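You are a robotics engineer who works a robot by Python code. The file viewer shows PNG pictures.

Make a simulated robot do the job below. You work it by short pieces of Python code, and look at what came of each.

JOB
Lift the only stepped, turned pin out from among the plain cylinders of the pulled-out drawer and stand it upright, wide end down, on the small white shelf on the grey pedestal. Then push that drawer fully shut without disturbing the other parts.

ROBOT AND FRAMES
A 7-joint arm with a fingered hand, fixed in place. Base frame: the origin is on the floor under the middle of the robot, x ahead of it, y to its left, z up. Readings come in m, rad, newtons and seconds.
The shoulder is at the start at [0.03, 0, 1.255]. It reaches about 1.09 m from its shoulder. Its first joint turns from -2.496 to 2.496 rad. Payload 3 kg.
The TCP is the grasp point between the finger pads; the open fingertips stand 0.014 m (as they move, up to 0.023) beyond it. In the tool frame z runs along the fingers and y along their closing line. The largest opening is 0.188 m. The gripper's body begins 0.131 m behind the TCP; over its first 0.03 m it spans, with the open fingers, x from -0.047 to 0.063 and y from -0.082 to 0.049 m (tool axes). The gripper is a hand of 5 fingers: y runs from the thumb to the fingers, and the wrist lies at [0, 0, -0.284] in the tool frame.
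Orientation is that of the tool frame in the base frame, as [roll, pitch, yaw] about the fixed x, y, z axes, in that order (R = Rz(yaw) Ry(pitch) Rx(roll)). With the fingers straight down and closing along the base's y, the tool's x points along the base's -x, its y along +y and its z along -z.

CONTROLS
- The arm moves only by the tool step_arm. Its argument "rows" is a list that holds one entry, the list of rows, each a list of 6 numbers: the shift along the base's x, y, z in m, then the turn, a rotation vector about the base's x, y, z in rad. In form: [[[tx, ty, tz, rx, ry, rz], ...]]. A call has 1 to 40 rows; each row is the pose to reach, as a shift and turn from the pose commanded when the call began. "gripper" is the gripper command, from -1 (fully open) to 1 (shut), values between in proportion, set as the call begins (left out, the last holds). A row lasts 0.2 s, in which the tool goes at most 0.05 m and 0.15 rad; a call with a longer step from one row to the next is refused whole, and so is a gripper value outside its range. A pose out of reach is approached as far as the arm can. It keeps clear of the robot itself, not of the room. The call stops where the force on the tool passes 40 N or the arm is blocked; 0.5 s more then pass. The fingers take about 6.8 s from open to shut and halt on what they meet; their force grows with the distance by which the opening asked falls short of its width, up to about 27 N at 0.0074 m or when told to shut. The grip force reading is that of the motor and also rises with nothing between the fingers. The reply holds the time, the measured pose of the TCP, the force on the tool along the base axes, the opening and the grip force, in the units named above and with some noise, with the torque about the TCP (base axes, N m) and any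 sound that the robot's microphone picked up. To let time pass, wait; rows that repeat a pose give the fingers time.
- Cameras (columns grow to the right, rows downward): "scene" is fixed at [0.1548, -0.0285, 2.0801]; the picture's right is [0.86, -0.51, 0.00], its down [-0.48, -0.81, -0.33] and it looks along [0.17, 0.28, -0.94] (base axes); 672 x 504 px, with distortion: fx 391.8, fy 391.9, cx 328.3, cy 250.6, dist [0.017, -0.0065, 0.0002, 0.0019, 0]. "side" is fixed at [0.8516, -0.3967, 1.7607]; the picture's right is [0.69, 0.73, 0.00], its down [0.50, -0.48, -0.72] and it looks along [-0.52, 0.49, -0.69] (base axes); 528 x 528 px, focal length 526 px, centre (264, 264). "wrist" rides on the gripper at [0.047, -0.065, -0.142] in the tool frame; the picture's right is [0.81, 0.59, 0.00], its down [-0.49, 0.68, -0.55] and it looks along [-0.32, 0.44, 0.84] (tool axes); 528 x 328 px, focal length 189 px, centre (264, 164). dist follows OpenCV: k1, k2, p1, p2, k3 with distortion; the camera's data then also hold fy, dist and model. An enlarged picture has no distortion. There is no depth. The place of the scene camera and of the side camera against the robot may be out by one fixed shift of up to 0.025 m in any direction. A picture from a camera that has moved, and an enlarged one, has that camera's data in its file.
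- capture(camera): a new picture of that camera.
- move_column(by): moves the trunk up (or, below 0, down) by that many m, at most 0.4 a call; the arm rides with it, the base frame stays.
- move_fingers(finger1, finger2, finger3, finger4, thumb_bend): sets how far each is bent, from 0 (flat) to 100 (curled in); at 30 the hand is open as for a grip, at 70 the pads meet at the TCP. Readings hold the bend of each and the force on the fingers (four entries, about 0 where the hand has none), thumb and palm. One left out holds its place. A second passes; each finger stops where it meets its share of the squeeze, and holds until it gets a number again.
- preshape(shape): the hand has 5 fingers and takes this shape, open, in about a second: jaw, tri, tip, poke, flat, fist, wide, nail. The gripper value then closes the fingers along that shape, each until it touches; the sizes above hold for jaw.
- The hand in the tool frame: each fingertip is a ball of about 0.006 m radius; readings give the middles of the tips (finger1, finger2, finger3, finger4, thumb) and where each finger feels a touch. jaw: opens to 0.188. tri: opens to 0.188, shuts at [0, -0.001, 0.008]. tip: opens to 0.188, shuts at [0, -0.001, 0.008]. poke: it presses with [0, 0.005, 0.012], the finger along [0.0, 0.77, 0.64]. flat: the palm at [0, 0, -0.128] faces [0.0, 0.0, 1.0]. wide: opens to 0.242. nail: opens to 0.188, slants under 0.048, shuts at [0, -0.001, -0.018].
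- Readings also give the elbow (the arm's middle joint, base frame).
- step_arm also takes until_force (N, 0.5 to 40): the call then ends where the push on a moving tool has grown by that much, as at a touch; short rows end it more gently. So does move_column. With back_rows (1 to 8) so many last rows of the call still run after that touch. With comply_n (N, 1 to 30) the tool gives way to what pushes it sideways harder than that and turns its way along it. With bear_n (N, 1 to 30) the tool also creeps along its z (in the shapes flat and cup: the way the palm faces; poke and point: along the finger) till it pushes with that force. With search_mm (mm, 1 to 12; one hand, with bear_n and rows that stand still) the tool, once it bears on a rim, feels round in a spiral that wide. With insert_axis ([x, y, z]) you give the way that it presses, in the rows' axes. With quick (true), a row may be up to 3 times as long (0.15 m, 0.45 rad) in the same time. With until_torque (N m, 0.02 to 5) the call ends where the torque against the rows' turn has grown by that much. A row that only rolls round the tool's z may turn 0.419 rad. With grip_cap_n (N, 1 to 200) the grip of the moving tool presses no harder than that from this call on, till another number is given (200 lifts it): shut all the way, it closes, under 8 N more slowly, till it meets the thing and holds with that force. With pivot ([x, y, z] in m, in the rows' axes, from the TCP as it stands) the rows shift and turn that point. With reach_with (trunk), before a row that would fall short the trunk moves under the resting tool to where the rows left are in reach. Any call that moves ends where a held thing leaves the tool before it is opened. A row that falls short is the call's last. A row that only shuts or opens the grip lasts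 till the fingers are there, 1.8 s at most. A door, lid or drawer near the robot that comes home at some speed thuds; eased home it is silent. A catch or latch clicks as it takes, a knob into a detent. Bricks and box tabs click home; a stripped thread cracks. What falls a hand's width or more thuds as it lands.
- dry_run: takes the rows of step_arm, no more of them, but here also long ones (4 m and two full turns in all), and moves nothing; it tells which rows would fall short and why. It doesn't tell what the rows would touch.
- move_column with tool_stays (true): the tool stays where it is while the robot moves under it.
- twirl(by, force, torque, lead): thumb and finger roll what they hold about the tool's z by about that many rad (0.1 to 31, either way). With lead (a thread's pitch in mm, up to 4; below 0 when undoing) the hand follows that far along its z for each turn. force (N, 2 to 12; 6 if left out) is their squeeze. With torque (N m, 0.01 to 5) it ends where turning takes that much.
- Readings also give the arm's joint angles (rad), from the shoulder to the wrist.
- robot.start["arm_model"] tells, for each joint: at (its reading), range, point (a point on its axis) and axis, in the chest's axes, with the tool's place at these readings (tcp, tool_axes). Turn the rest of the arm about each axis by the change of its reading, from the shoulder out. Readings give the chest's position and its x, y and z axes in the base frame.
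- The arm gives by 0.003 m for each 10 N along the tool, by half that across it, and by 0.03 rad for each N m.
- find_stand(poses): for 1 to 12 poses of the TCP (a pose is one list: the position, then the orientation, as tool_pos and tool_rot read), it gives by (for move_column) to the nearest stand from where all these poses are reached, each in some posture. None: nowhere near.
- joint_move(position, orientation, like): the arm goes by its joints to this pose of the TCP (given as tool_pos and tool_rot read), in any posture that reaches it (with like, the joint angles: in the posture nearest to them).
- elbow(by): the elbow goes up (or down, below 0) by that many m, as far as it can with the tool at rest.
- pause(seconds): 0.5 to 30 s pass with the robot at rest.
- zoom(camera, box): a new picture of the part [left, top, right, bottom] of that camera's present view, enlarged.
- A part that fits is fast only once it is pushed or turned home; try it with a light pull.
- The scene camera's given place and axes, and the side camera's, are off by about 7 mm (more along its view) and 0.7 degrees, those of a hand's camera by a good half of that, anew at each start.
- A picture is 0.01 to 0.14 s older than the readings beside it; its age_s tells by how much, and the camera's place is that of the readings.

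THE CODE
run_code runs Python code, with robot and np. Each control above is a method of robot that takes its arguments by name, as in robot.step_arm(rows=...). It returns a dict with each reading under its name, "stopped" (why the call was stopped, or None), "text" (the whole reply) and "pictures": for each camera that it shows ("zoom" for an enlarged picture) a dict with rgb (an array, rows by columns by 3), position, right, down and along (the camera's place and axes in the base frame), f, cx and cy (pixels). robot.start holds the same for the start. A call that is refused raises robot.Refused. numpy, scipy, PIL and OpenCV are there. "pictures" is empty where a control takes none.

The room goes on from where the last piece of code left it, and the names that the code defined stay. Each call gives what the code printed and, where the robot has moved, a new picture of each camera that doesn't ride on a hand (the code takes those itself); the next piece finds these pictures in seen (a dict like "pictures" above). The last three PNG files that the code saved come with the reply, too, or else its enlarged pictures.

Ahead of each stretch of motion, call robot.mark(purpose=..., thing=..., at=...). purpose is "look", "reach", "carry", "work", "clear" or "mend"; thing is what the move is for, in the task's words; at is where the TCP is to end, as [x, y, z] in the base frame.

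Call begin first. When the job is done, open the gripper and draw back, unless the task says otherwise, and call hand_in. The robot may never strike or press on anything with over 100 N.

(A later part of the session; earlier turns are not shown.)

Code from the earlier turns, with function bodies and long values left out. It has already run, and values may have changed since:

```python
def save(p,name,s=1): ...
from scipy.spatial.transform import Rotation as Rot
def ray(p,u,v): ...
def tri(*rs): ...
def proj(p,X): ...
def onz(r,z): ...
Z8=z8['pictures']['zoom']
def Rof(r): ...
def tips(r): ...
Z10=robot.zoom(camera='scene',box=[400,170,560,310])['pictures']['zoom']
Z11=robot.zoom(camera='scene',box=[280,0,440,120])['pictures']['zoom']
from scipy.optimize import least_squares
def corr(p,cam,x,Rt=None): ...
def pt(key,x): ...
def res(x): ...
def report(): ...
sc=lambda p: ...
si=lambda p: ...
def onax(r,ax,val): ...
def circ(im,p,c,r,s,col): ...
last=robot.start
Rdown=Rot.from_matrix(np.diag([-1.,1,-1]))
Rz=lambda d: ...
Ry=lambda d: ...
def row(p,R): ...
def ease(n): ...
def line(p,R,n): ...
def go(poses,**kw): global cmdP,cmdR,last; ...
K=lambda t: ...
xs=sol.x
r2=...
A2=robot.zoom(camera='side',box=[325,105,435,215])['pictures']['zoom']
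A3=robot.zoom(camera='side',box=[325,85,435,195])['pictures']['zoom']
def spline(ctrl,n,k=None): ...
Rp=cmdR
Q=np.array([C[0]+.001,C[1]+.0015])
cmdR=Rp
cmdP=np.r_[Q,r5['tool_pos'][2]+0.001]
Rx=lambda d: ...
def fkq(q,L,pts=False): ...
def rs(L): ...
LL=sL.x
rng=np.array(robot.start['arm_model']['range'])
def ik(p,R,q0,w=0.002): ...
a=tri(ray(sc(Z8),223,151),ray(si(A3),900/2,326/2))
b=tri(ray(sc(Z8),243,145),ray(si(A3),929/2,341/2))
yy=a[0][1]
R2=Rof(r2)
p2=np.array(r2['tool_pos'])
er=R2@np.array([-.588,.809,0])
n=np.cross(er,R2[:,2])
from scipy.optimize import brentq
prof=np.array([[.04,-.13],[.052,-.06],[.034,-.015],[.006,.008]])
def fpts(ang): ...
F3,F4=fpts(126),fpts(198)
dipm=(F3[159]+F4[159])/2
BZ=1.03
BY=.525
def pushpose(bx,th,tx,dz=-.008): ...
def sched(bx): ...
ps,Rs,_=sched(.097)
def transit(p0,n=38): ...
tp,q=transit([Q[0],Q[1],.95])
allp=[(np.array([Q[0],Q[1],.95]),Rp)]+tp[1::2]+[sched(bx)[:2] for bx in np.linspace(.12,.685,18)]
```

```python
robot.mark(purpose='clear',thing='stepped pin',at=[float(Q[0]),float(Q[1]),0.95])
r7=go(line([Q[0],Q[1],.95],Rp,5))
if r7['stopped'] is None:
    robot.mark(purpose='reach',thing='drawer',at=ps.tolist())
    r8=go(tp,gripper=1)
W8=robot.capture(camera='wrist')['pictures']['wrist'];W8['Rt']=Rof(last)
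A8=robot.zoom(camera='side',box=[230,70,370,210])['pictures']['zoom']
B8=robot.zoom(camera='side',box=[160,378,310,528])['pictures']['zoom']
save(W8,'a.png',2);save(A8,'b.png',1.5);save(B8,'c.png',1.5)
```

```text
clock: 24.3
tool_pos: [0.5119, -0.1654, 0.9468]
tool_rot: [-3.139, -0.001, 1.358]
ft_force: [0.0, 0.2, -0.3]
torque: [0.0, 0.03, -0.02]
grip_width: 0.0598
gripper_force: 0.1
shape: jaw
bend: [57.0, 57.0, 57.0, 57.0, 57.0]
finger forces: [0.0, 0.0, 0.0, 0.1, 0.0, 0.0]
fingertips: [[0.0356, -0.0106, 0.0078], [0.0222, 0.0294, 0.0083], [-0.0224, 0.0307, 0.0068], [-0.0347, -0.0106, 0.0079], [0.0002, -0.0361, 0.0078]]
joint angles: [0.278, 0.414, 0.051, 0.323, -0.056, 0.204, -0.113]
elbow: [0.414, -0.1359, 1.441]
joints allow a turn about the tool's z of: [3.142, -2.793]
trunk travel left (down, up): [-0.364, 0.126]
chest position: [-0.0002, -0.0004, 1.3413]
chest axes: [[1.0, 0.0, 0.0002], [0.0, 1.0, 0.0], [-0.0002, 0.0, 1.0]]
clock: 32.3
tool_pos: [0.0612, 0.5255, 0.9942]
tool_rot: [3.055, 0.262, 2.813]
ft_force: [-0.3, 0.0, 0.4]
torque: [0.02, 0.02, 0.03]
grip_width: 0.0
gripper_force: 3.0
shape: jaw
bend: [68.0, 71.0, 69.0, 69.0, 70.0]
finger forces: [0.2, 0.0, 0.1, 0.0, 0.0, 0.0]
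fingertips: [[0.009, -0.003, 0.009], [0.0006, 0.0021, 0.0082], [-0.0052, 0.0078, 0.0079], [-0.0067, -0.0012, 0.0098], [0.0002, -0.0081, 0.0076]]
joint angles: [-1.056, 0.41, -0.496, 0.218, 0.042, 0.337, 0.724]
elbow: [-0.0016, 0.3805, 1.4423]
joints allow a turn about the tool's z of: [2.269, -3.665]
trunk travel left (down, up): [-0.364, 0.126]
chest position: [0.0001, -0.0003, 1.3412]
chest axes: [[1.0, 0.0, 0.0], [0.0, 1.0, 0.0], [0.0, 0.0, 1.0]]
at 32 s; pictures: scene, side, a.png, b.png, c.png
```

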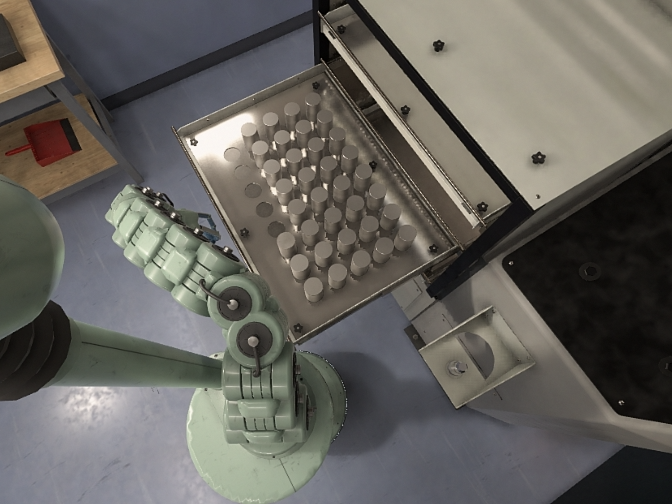

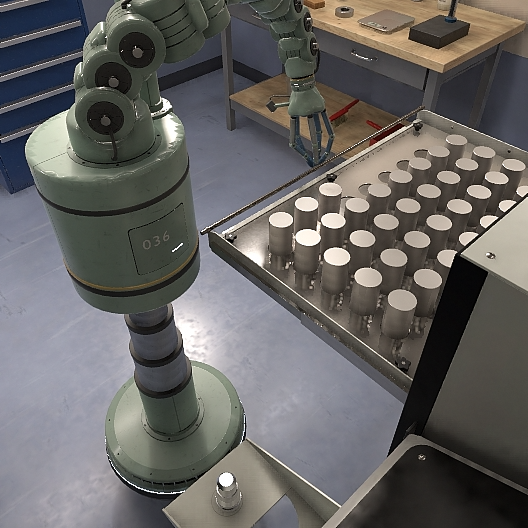

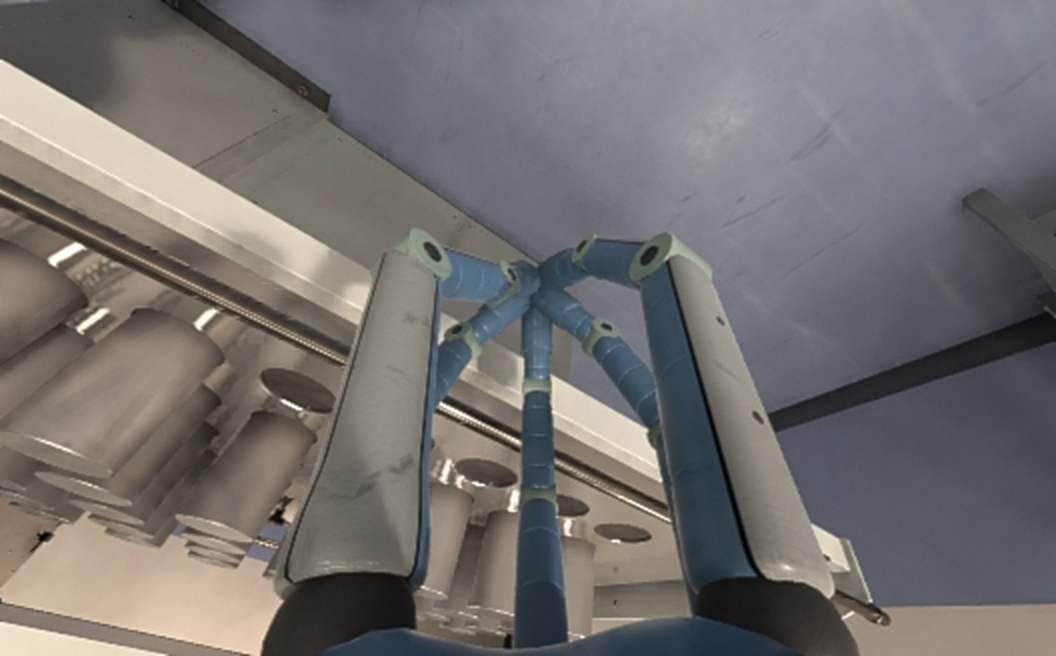

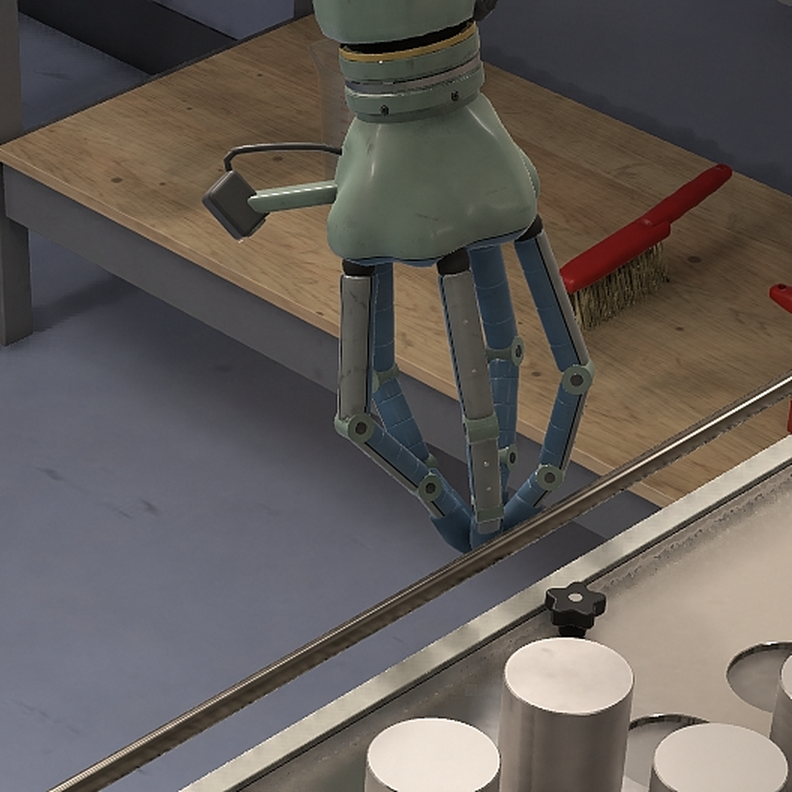

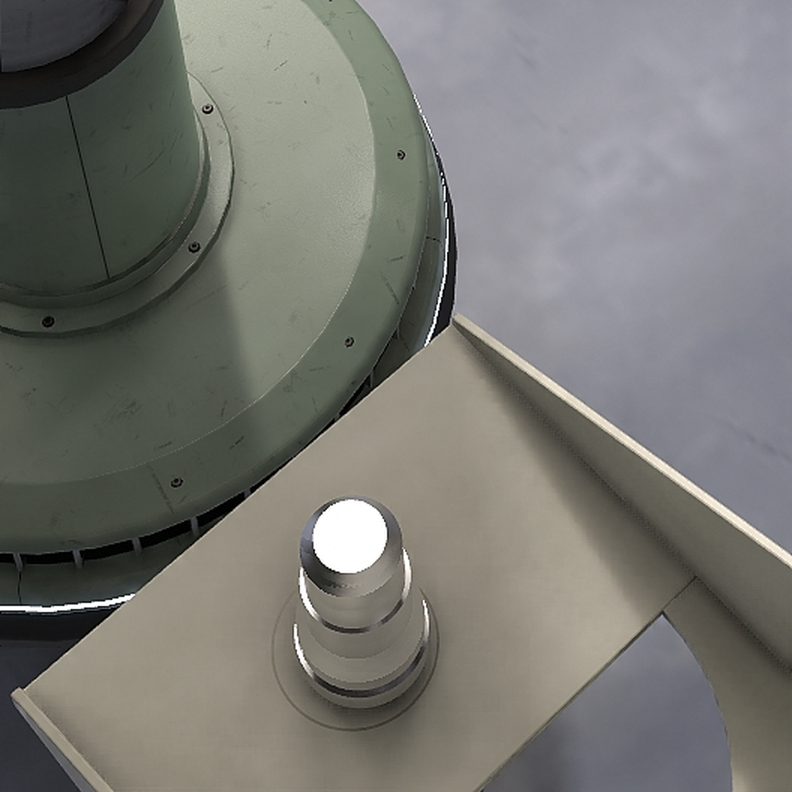

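```python
pe,Re,_=sched(.664)
robot.mark(purpose='work',thing='drawer',at=pe.tolist())
bxs=.097+np.cumsum([.004,.005,.005,.005,.005,.005,.006,.008,.009,.008,.006,.003])
r9=go([sched(b)[:2] for b in bxs])
W9=robot.capture(camera='wrist')['pictures']['wrist'];W9['Rt']=Rof(last)
A9=robot.zoom(camera='side',box=[260,80,400,220])['pictures']['zoom']
save(W9,'a.png',2);save(A9,'b.png',1.5)
```

```text
clock: 35.0
tool_pos: [0.1327, 0.5273, 0.9941]
tool_rot: [3.006, 0.278, 2.805]
ft_force: [-1.6, -0.5, -1.1]
torque: [0.0, -0.08, 0.02]
grip_width: 0.0003
gripper_force: 2.6
shape: jaw
bend: [68.0, 71.0, 69.0, 69.0, 70.0]
finger forces: [0.0, 0.0, 1.8, 0.0, 0.1, 0.2]
fingertips: [[0.009, -0.003, 0.009], [0.0006, 0.0021, 0.0082], [-0.006, 0.0081, 0.0074], [-0.008, -0.0027, 0.0089], [0.0002, -0.0081, 0.0076]]
touch: [-, -, [-0.0288, 0.0329, -0.0225], -, -]
joint angles: [-0.993, 0.391, -0.483, 0.257, 0.031, 0.281, 0.632]
elbow: [0.0298, 0.3812, 1.4519]
joints allow a turn about the tool's z of: [2.269, -3.665]
trunk travel left (down, up): [-0.364, 0.126]
chest position: [-0.0, -0.0004, 1.3412]
chest axes: [[1.0, 0.0, 0.0001], [0.0, 1.0, 0.0], [-0.0001, 0.0, 1.0]]
at 35 s; pictures: scene, side, a.png, b.png
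```

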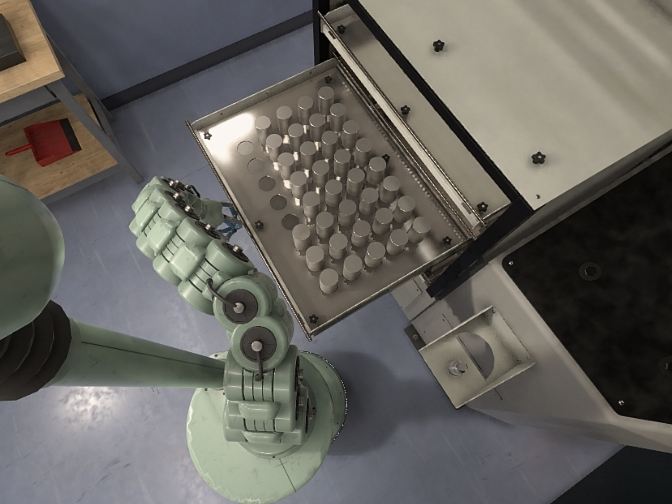

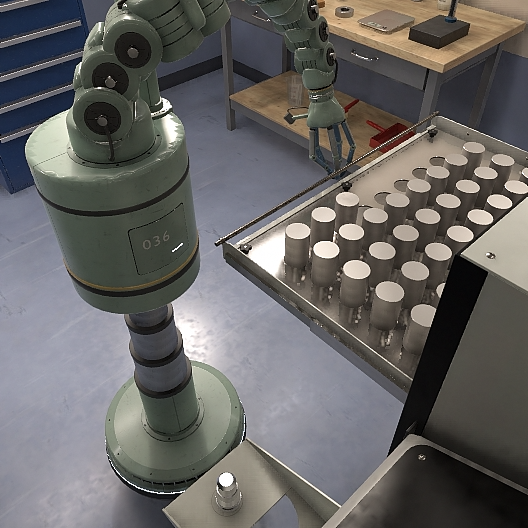

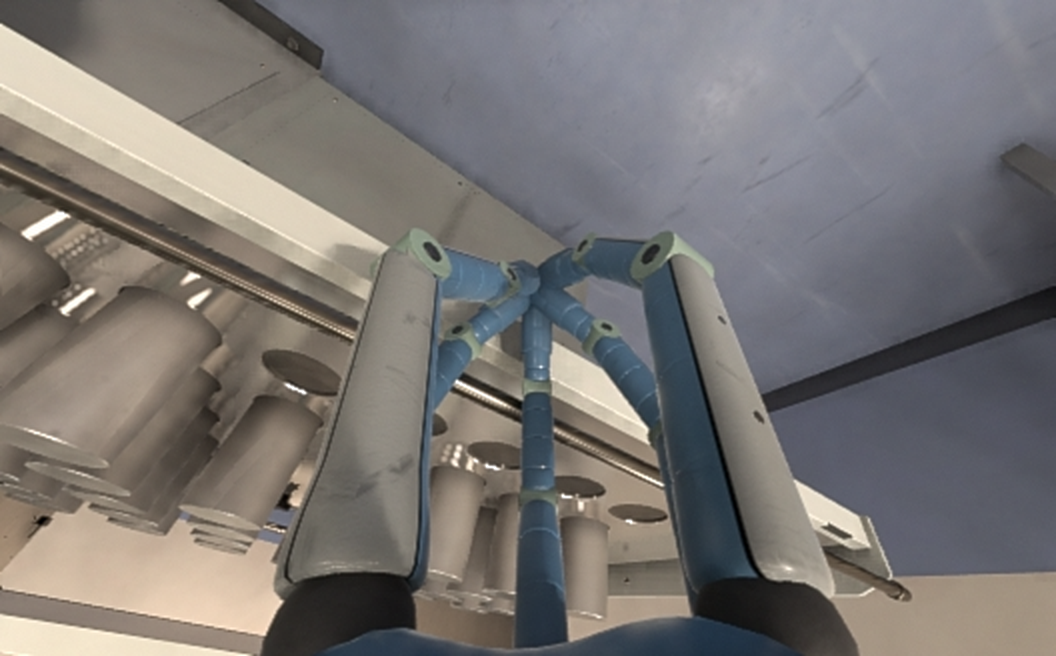

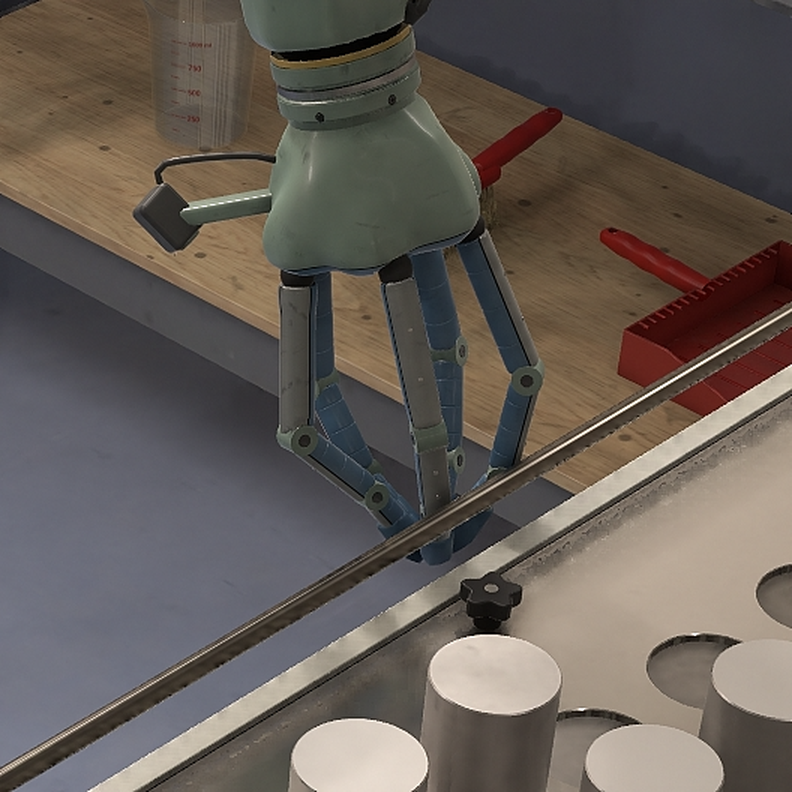

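```python
k=onz(ray(si(A9),490/1.5,587/1.5),pt('kFM',xs)[2]);print('moved',k-pt('kFM',xs),'planned',bxs[-1]-.119)
b2=bxs[-1]+(.64-bxs[-1])*ease(34)
poses=[sched(b)[:2] for b in b2]
d=robot.dry_run(rows=[[row(*p) for p in poses+[sched(.685)[:2]]]]);print(d['text'])
if d['text'].startswith('every row') and abs(k[0]-pt('kFM',xs)[0]-(bxs[-1]-.119))<.008:
    r10=go(poses)
W10=robot.capture(camera='wrist')['pictures']['wrist'];W10['Rt']=Rof(last)
A10=robot.zoom(camera='scene',box=[400,170,560,310])['pictures']['zoom']
B10=robot.zoom(camera='scene',box=[280,0,440,120])['pictures']['zoom']
save(W10,'a.png',2);save(A10,'b.png',2);save(B10,'c.png',2)
```

```text
moved [ 0.0471 -0.0003  0.    ] planned 0.047000000000000014
every row is in reach
fingertips at the last pose, as now bent (base frame): [[0.661, 0.537, 0.981], [0.668, 0.537, 0.987], [0.673, 0.54, 0.994], [0.675, 0.531, 0.989], [0.667, 0.529, 0.982]]
clock: 42.1
tool_pos: [0.616, 0.5329, 0.9922]
tool_rot: [2.514, 0.505, 2.666]
ft_force: [-3.9, -0.4, -1.2]
torque: [0.02, -0.19, 0.01]
grip_width: 0.0042
gripper_force: 2.8
shape: jaw
bend: [68.0, 71.0, 69.0, 69.0, 69.0]
finger forces: [0.0, 0.0, 4.1, 0.0, 0.1, 0.0]
fingertips: [[0.009, -0.003, 0.009], [0.0021, 0.0029, 0.0058], [-0.0045, 0.0066, 0.007], [-0.0075, -0.002, 0.0093], [0.0004, -0.0079, 0.0077]]
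touch: [-, -, [-0.0255, 0.0291, -0.0132], -, -]
joint angles: [-0.379, 0.553, -0.318, 0.141, -1.101, 0.145, 0.642]
elbow: [0.3313, 0.2902, 1.3431]
joints allow a turn about the tool's z of: [2.618, -3.84]
trunk travel left (down, up): [-0.364, 0.126]
chest position: [-0.0003, -0.0003, 1.3414]
chest axes: [[1.0, 0.0, 0.0003], [0.0, 1.0, -0.0001], [-0.0003, 0.0001, 1.0]]
at 42 s; pictures: scene, side, a.png, b.png, c.png
```

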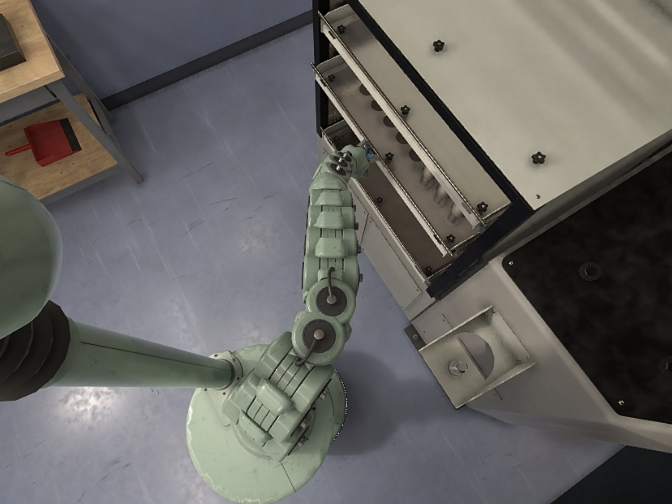

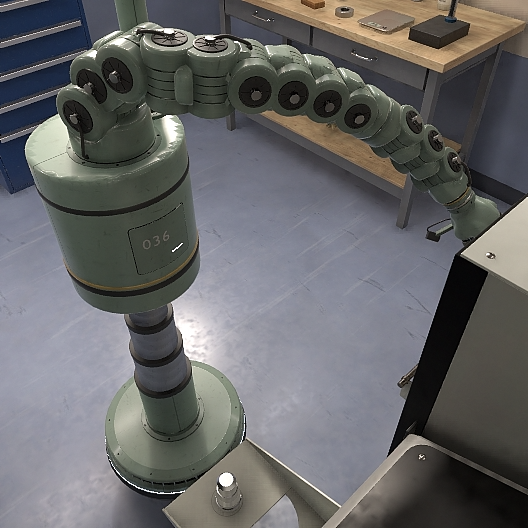

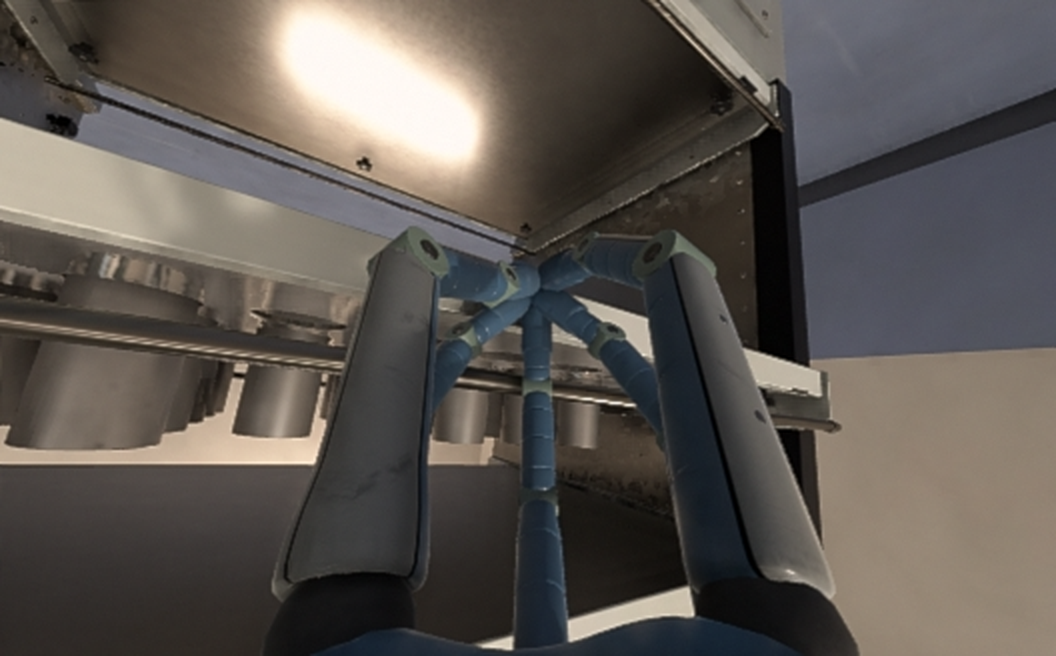

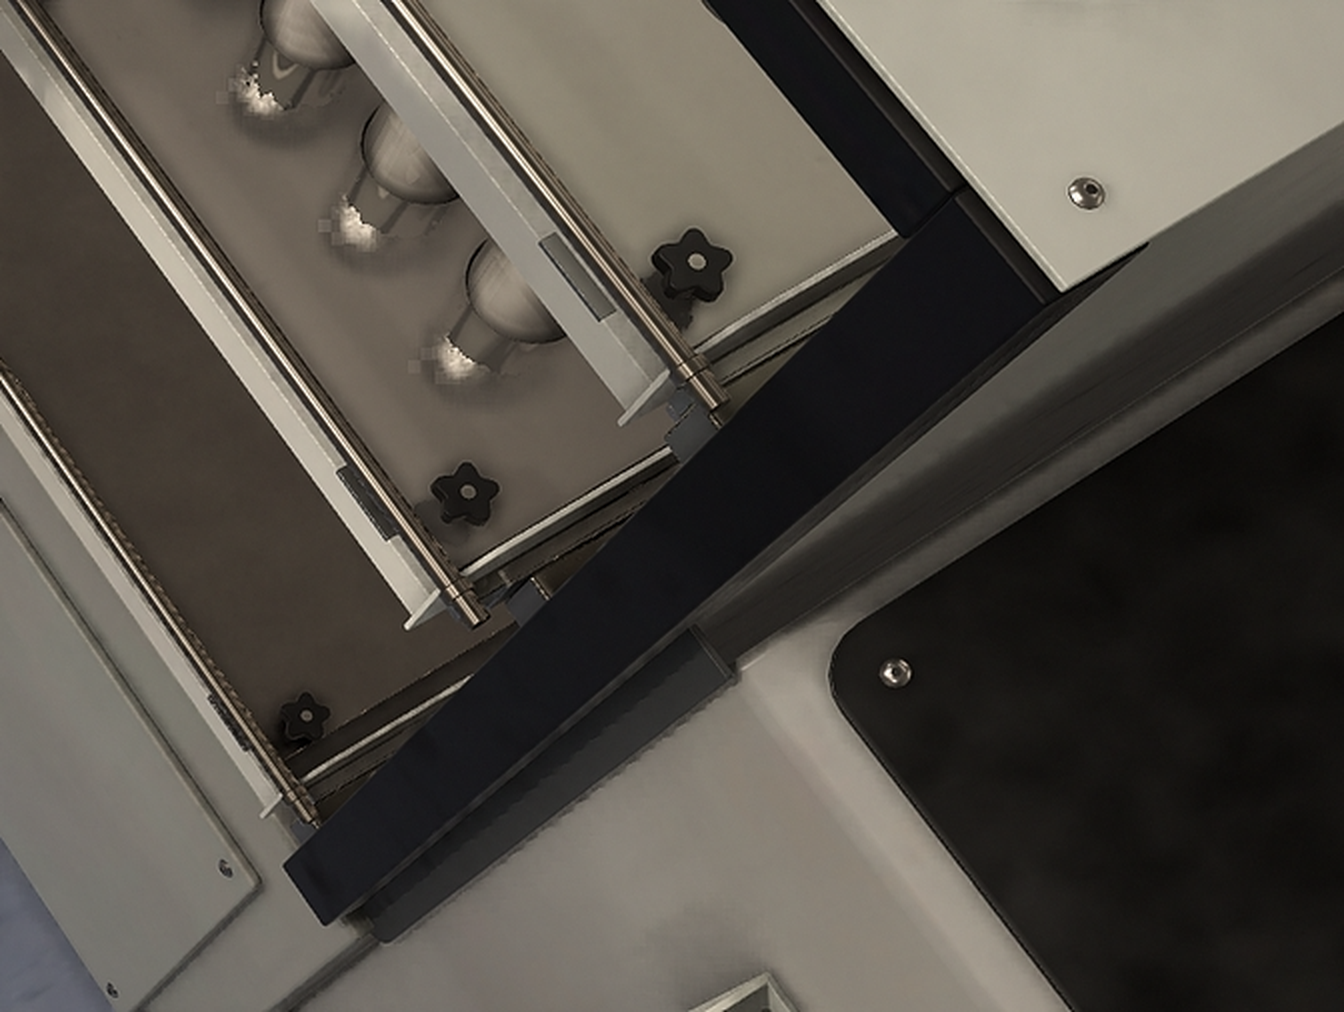

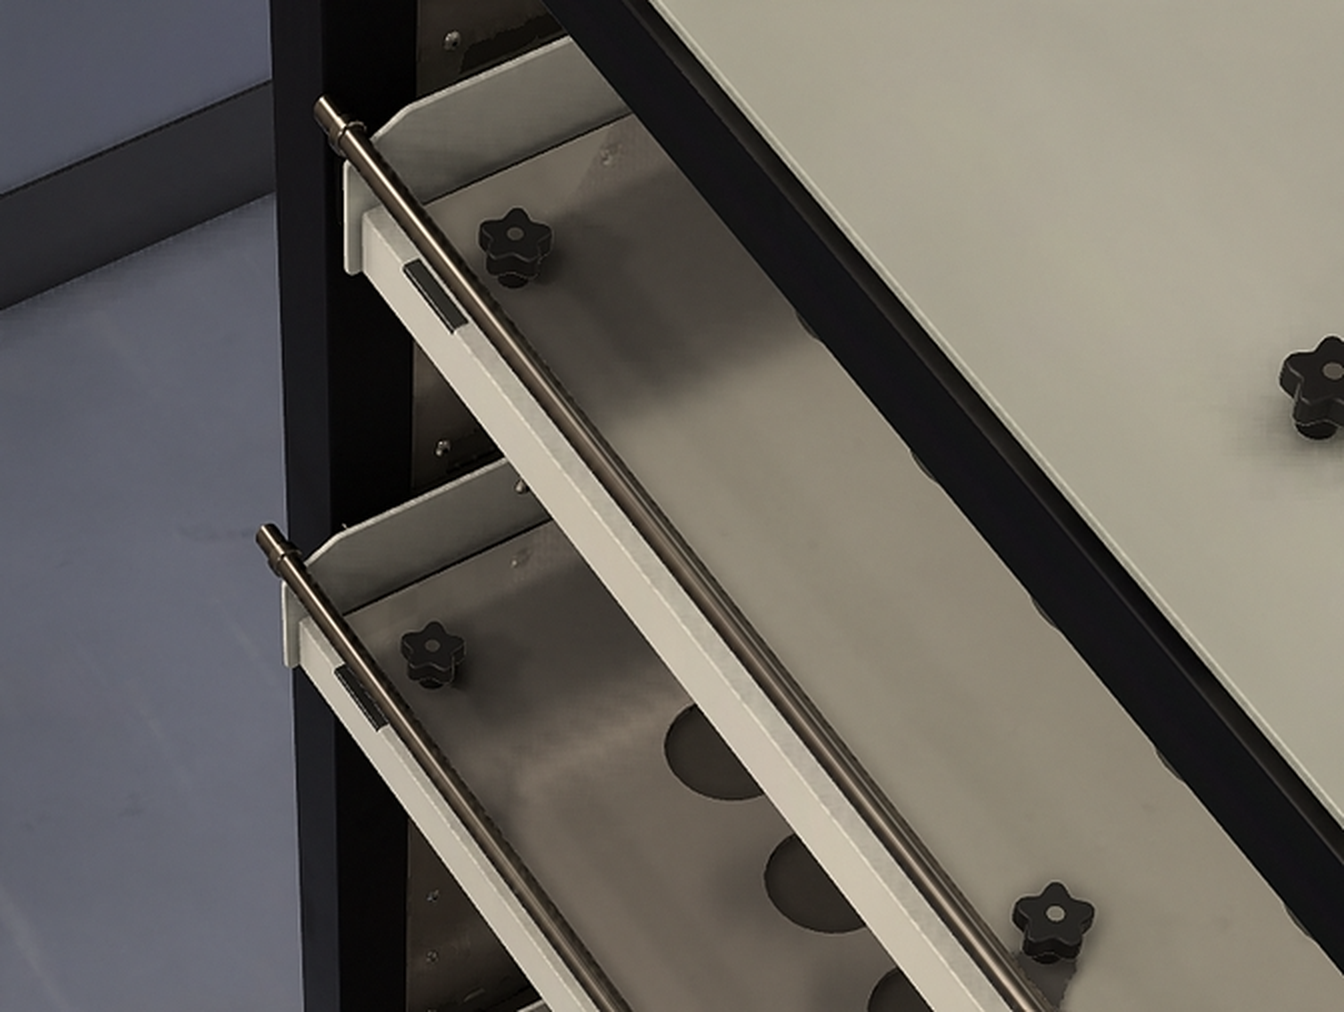

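```python
print('knobR',onz(ray(sc(A10),468/2,492/2),pt('kFR',xs)[2]),'knobL',onz(ray(sc(B10),432/2,646/2),pt('kFL',xs)[2]))
print('lower knob R',onax(ray(sc(A10),307/2,716/2),1,pt('kFR',xs)[1]))
Re=cmdR;p10=cmdP.copy()
poses=[(p10+[dx,0,0],Re) for dx in np.cumsum([.003]*7+[.002]*12)]
r11=go(poses,until_force=12)
W11=robot.capture(camera='wrist')['pictures']['wrist'];W11['Rt']=Rof(last)
A11=robot.zoom(camera='scene',box=[400,170,560,310])['pictures']['zoom']
B11=robot.zoom(camera='scene',box=[260,0,460,150])['pictures']['zoom']
save(W11,'a.png',2);save(A11,'b.png',2);save(B11,'c.png',2)
```

```text
knobR [0.6703 0.1586 1.0147] knobL [0.6691 0.8456 1.0156]
lower knob R [0.7122 0.1588 0.6235]
clock: 45.6
tool_pos: [0.6474, 0.5353, 0.9926]
tool_rot: [2.506, 0.504, 2.661]
ft_force: [-6.3, -1.8, 0.6]
torque: [0.07, -0.25, 0.0]
grip_width: 0.0057
gripper_force: 3.1
shape: jaw
bend: [68.0, 71.0, 69.0, 69.0, 68.0]
finger forces: [0.1, 0.0, 5.6, 0.5, 0.1, 0.0]
fingertips: [[0.009, -0.003, 0.009], [0.0021, 0.0029, 0.0058], [-0.0045, 0.0066, 0.007], [-0.0075, -0.002, 0.0093], [0.0007, -0.0081, 0.0052]]
touch: [-, -, [-0.0255, 0.0288, -0.0132], [-0.0414, -0.0089, -0.0267], -]
joint angles: [-0.52, 0.569, -0.19, 0.112, -0.927, 0.129, 0.386]
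elbow: [0.3451, 0.296, 1.3348]
joints allow a turn about the tool's z of: [2.793, -3.316]
trunk travel left (down, up): [-0.364, 0.126]
chest position: [-0.0002, -0.0003, 1.3411]
chest axes: [[1.0, 0.0, 0.0005], [0.0, 1.0, 0.0], [-0.0005, 0.0, 1.0]]
heard: click
stopped in row 15: the force on the tool changed by as much as was asked; the commanded pose now lies on the row's line, as far along as the tool got
at 46 s; pictures: scene, side, a.png, b.png, c.png
```

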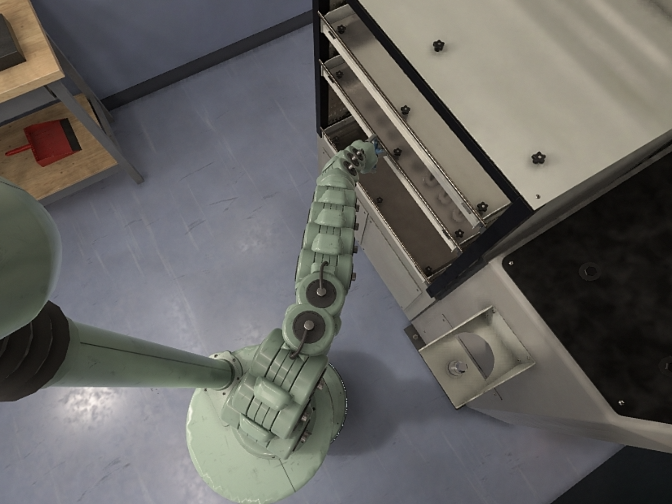

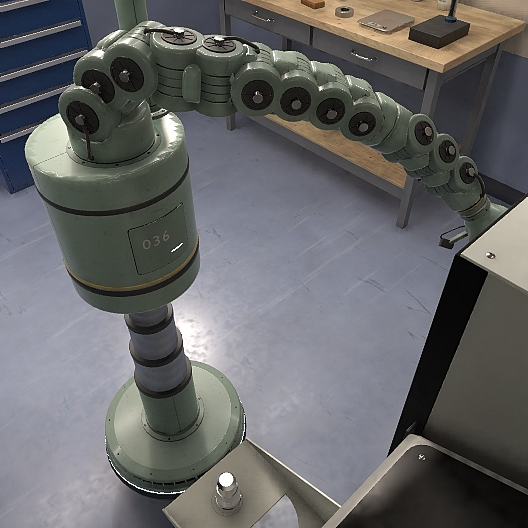

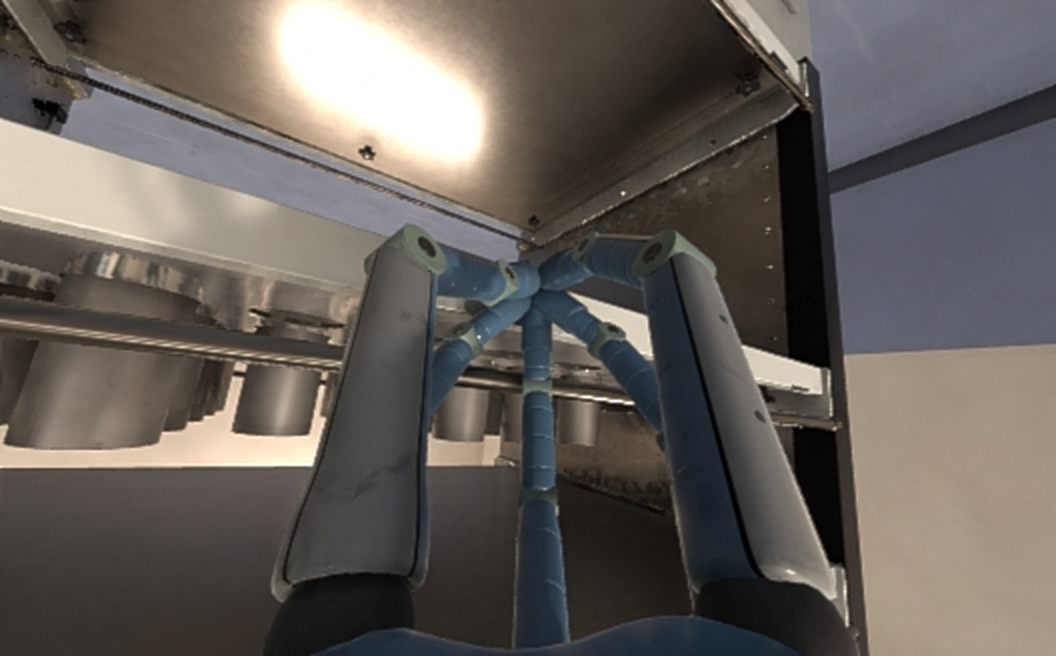

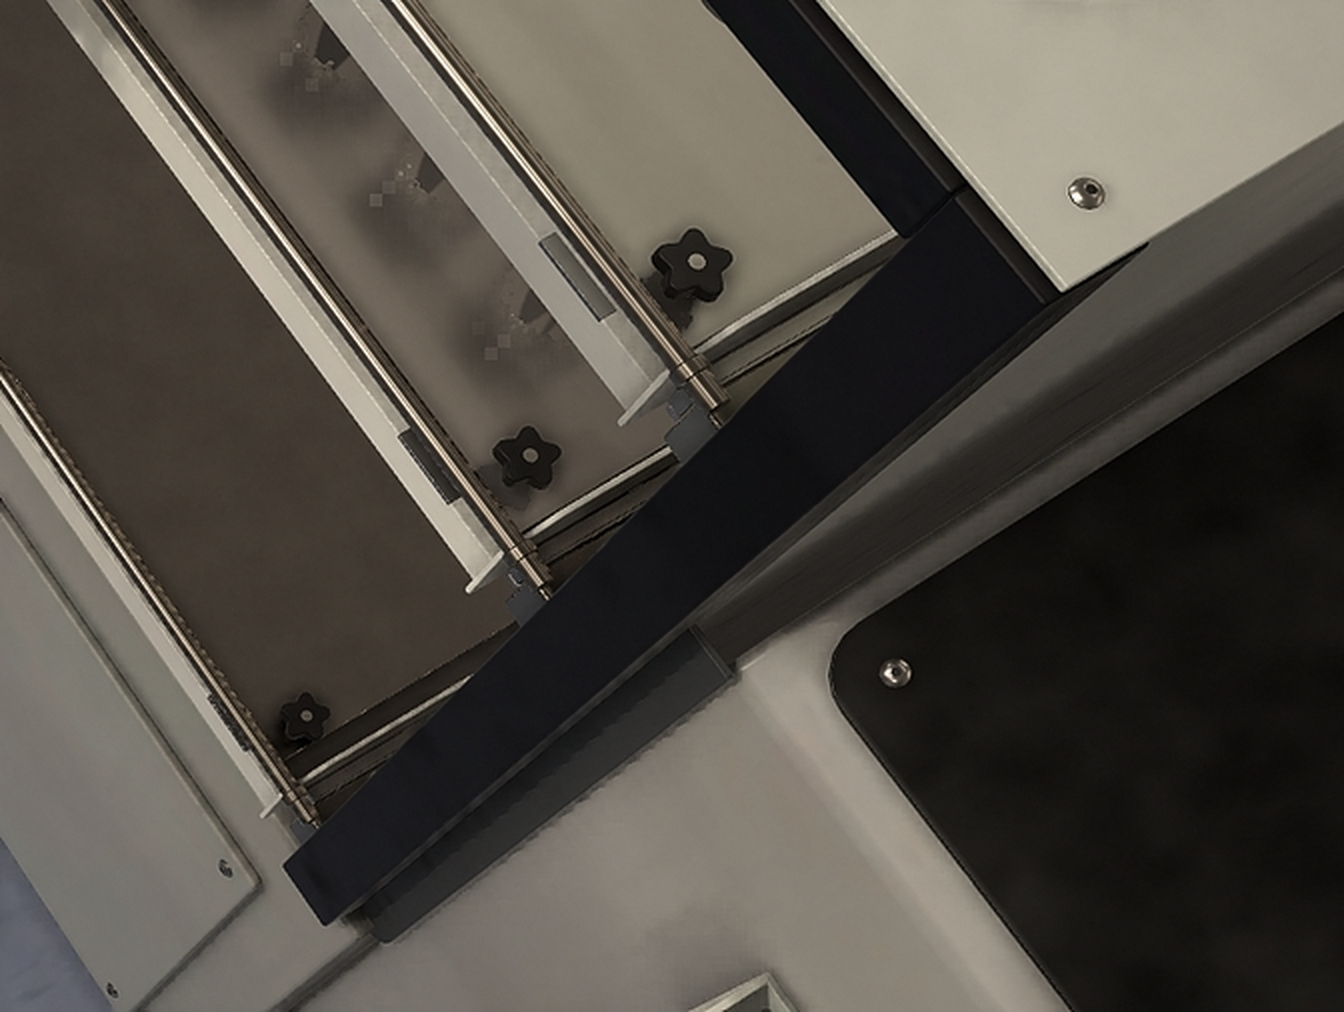

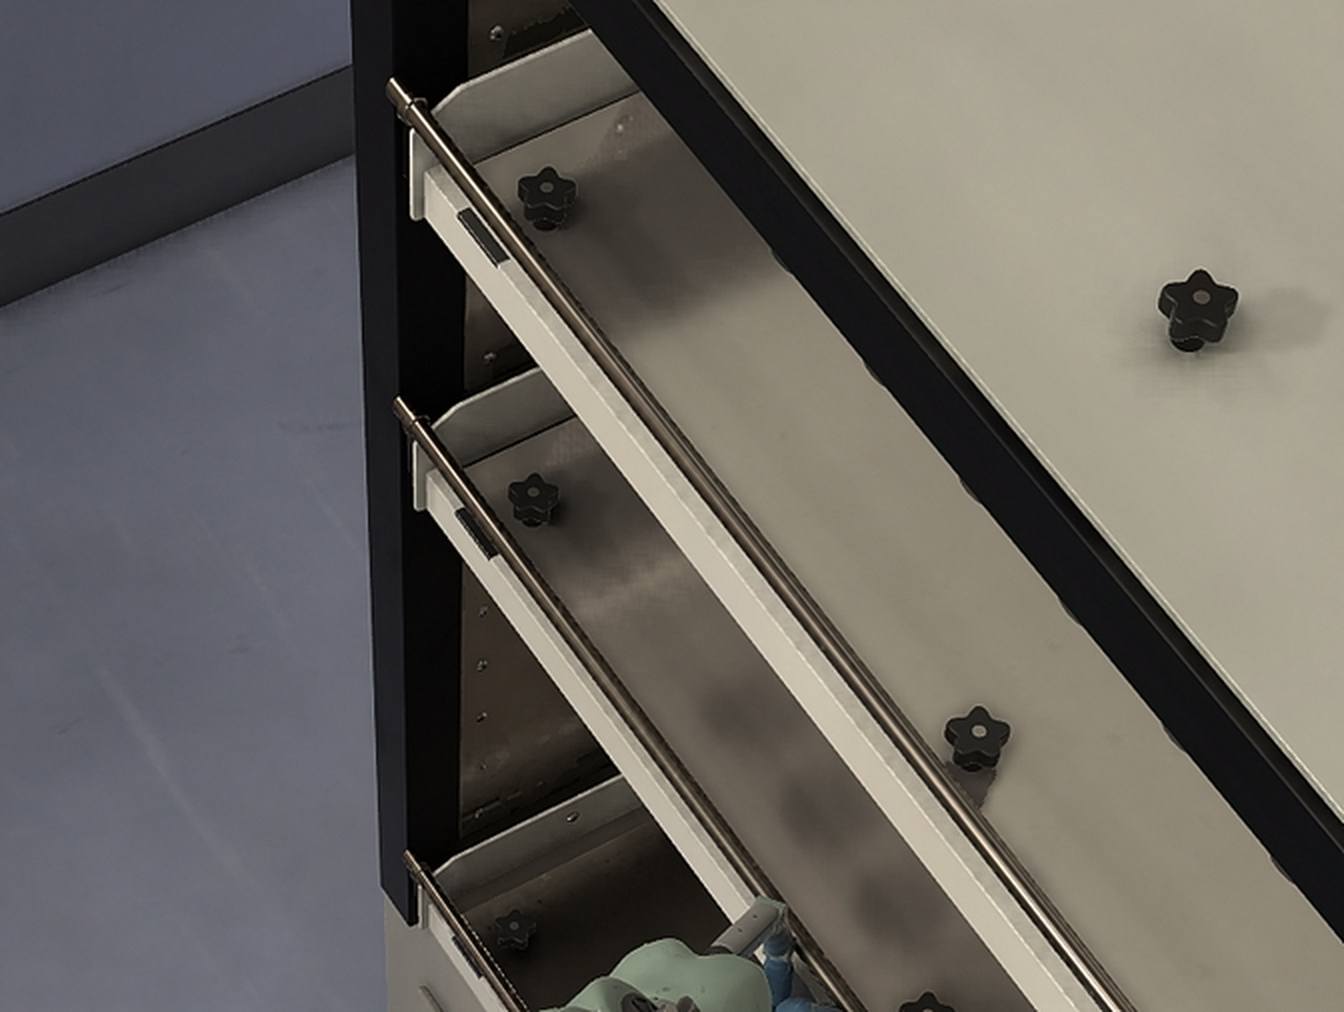

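```python
cmdR=Re;cmdP=np.array([r11['tool_pos'][0]+.001,p10[1],p10[2]])
pf=np.array([.44,.5,1.08])
robot.mark(purpose='clear',thing='drawer',at=pf.tolist())
p0=cmdP.copy();c=p0+[-.12,0,0]
t=np.arange(1,17)/16;ss=0.5*ease(16)+0.5*np.sin(t*np.pi/2)
poses=[((1-s)**2*p0+2*s*(1-s)*c+s*s*pf,Re) for s in ss]
d=robot.dry_run(rows=[[row(*p) for p in poses]]);print(d['text'])
if d['text'].startswith('every row'):
    r12=go(poses,gripper=-1)
import time;time.sleep(3.5)
c12=robot.capture(camera='wrist');W12=c12['pictures']['wrist'];print(c12['text'])
A12=robot.zoom(camera='scene',box=[400,170,560,310])['pictures']['zoom']
B12=robot.zoom(camera='scene',box=[385,280,565,415])['pictures']['zoom']
save(W12,'a.png',2);save(A12,'b.png',2);save(B12,'c.png',1.5)
```

```text
every row is in reach
fingertips at the last pose, as now bent (base frame): [[0.438, 0.504, 1.066], [0.443, 0.505, 1.074], [0.45, 0.506, 1.079], [0.452, 0.498, 1.074], [0.444, 0.495, 1.069]]
clock: 49.3
tool_pos: [0.4419, 0.4982, 1.0775]
tool_rot: [2.511, 0.5, 2.661]
ft_force: [0.0, 0.6, 0.4]
torque: [0.01, -0.02, 0.0]
grip_width: 0.1881
gripper_force: 0.0
shape: jaw
bend: [30.0, 30.0, 30.0, 30.0, 28.0]
finger forces: [0.0, 0.1, 0.1, 0.0, 0.0, 0.1]
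fingertips: [[0.096, -0.0309, 0.0083], [0.0597, 0.0807, 0.0084], [-0.0596, 0.0811, 0.0077], [-0.0958, -0.0315, 0.0079], [0.0, -0.101, 0.0069]]
joint angles: [-0.562, 0.298, -0.625, 0.386, -1.318, 0.038, 1.857]
elbow: [0.1348, 0.3131, 1.4574]
joints allow a turn about the tool's z of: [1.396, -5.236]
trunk travel left (down, up): [-0.364, 0.126]
chest position: [0.0002, -0.0008, 1.3403]
chest axes: [[1.0, 0.0, 0.0], [0.0, 1.0, 0.0001], [0.0, -0.0001, 1.0]]
taken
at 49 s; pictures: scene, side, a.png, b.png, c.png
```

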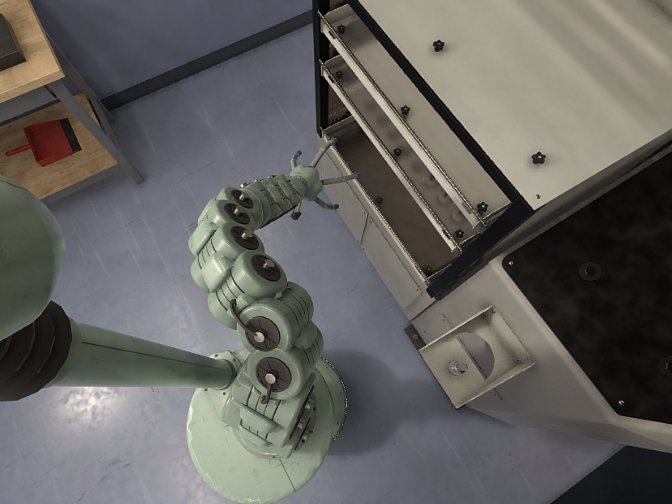

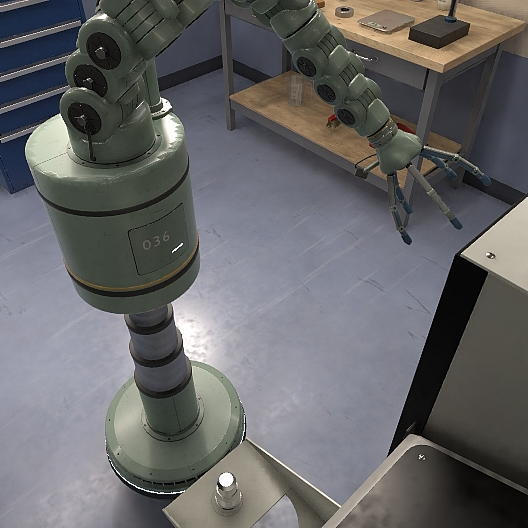

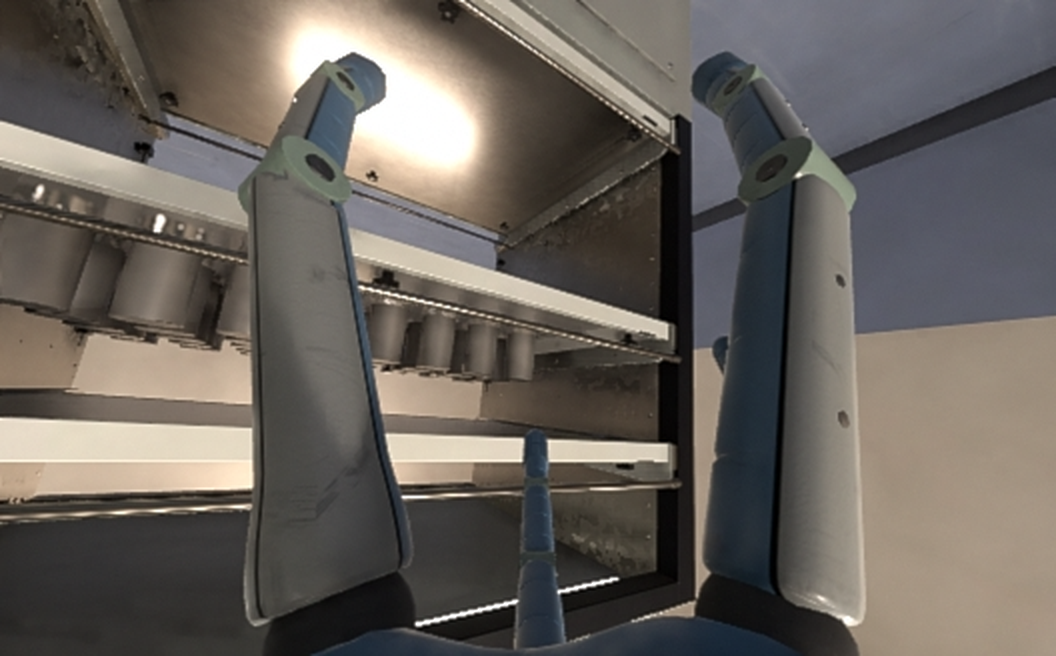

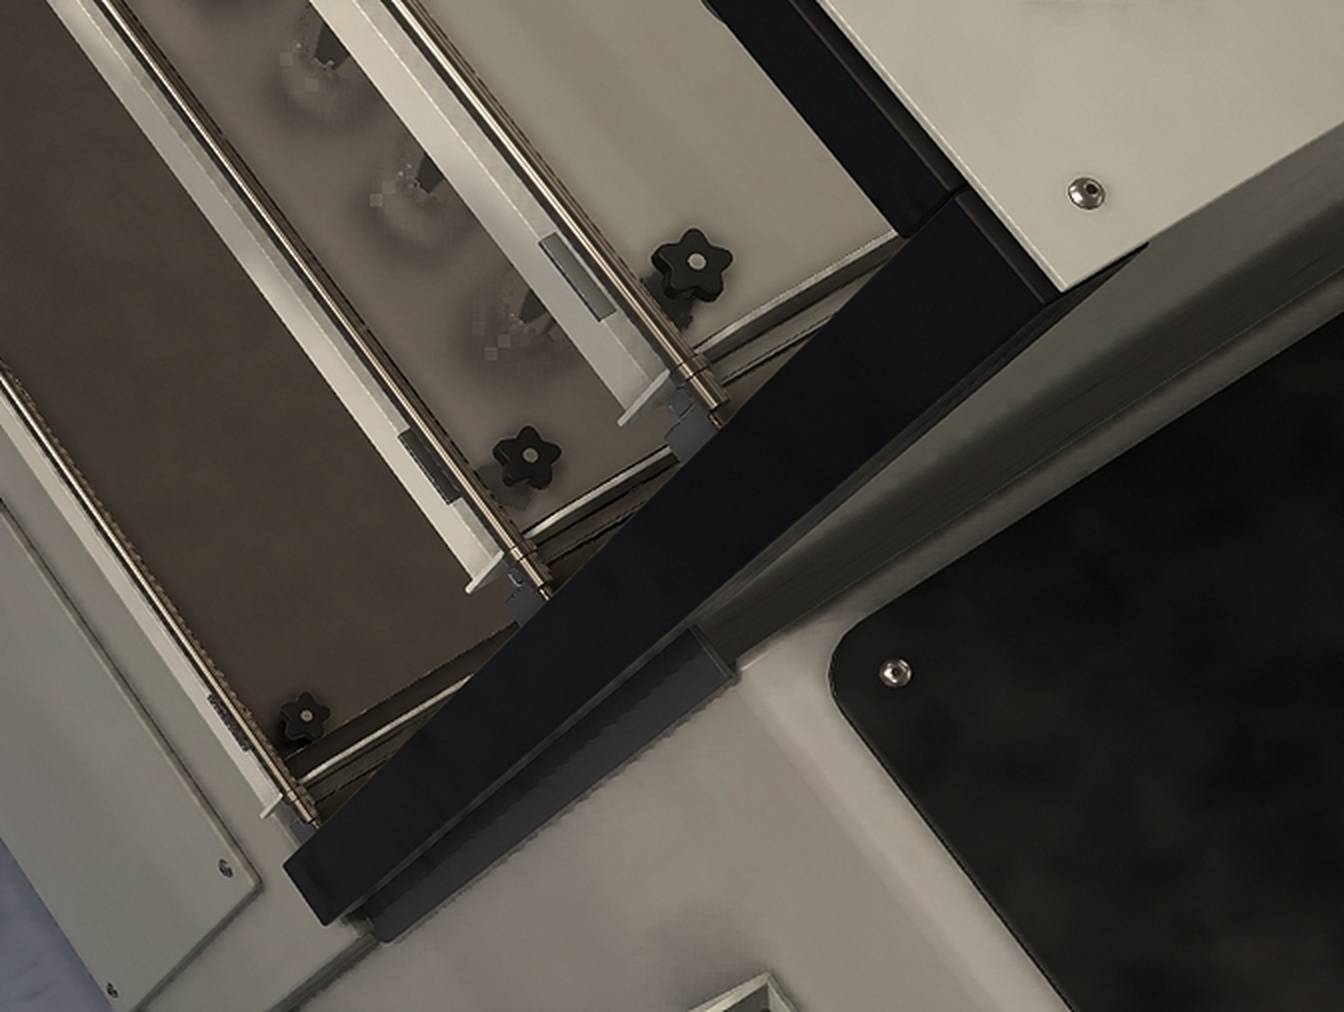

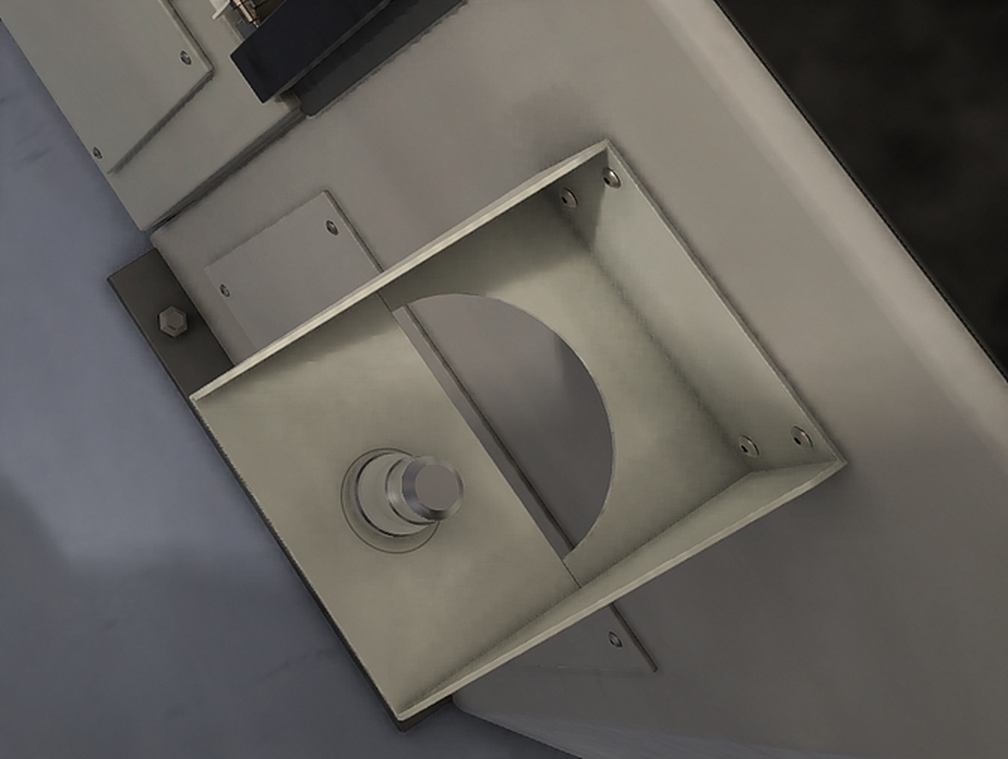

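Request:
hand_in()

```text
Handed in.
```

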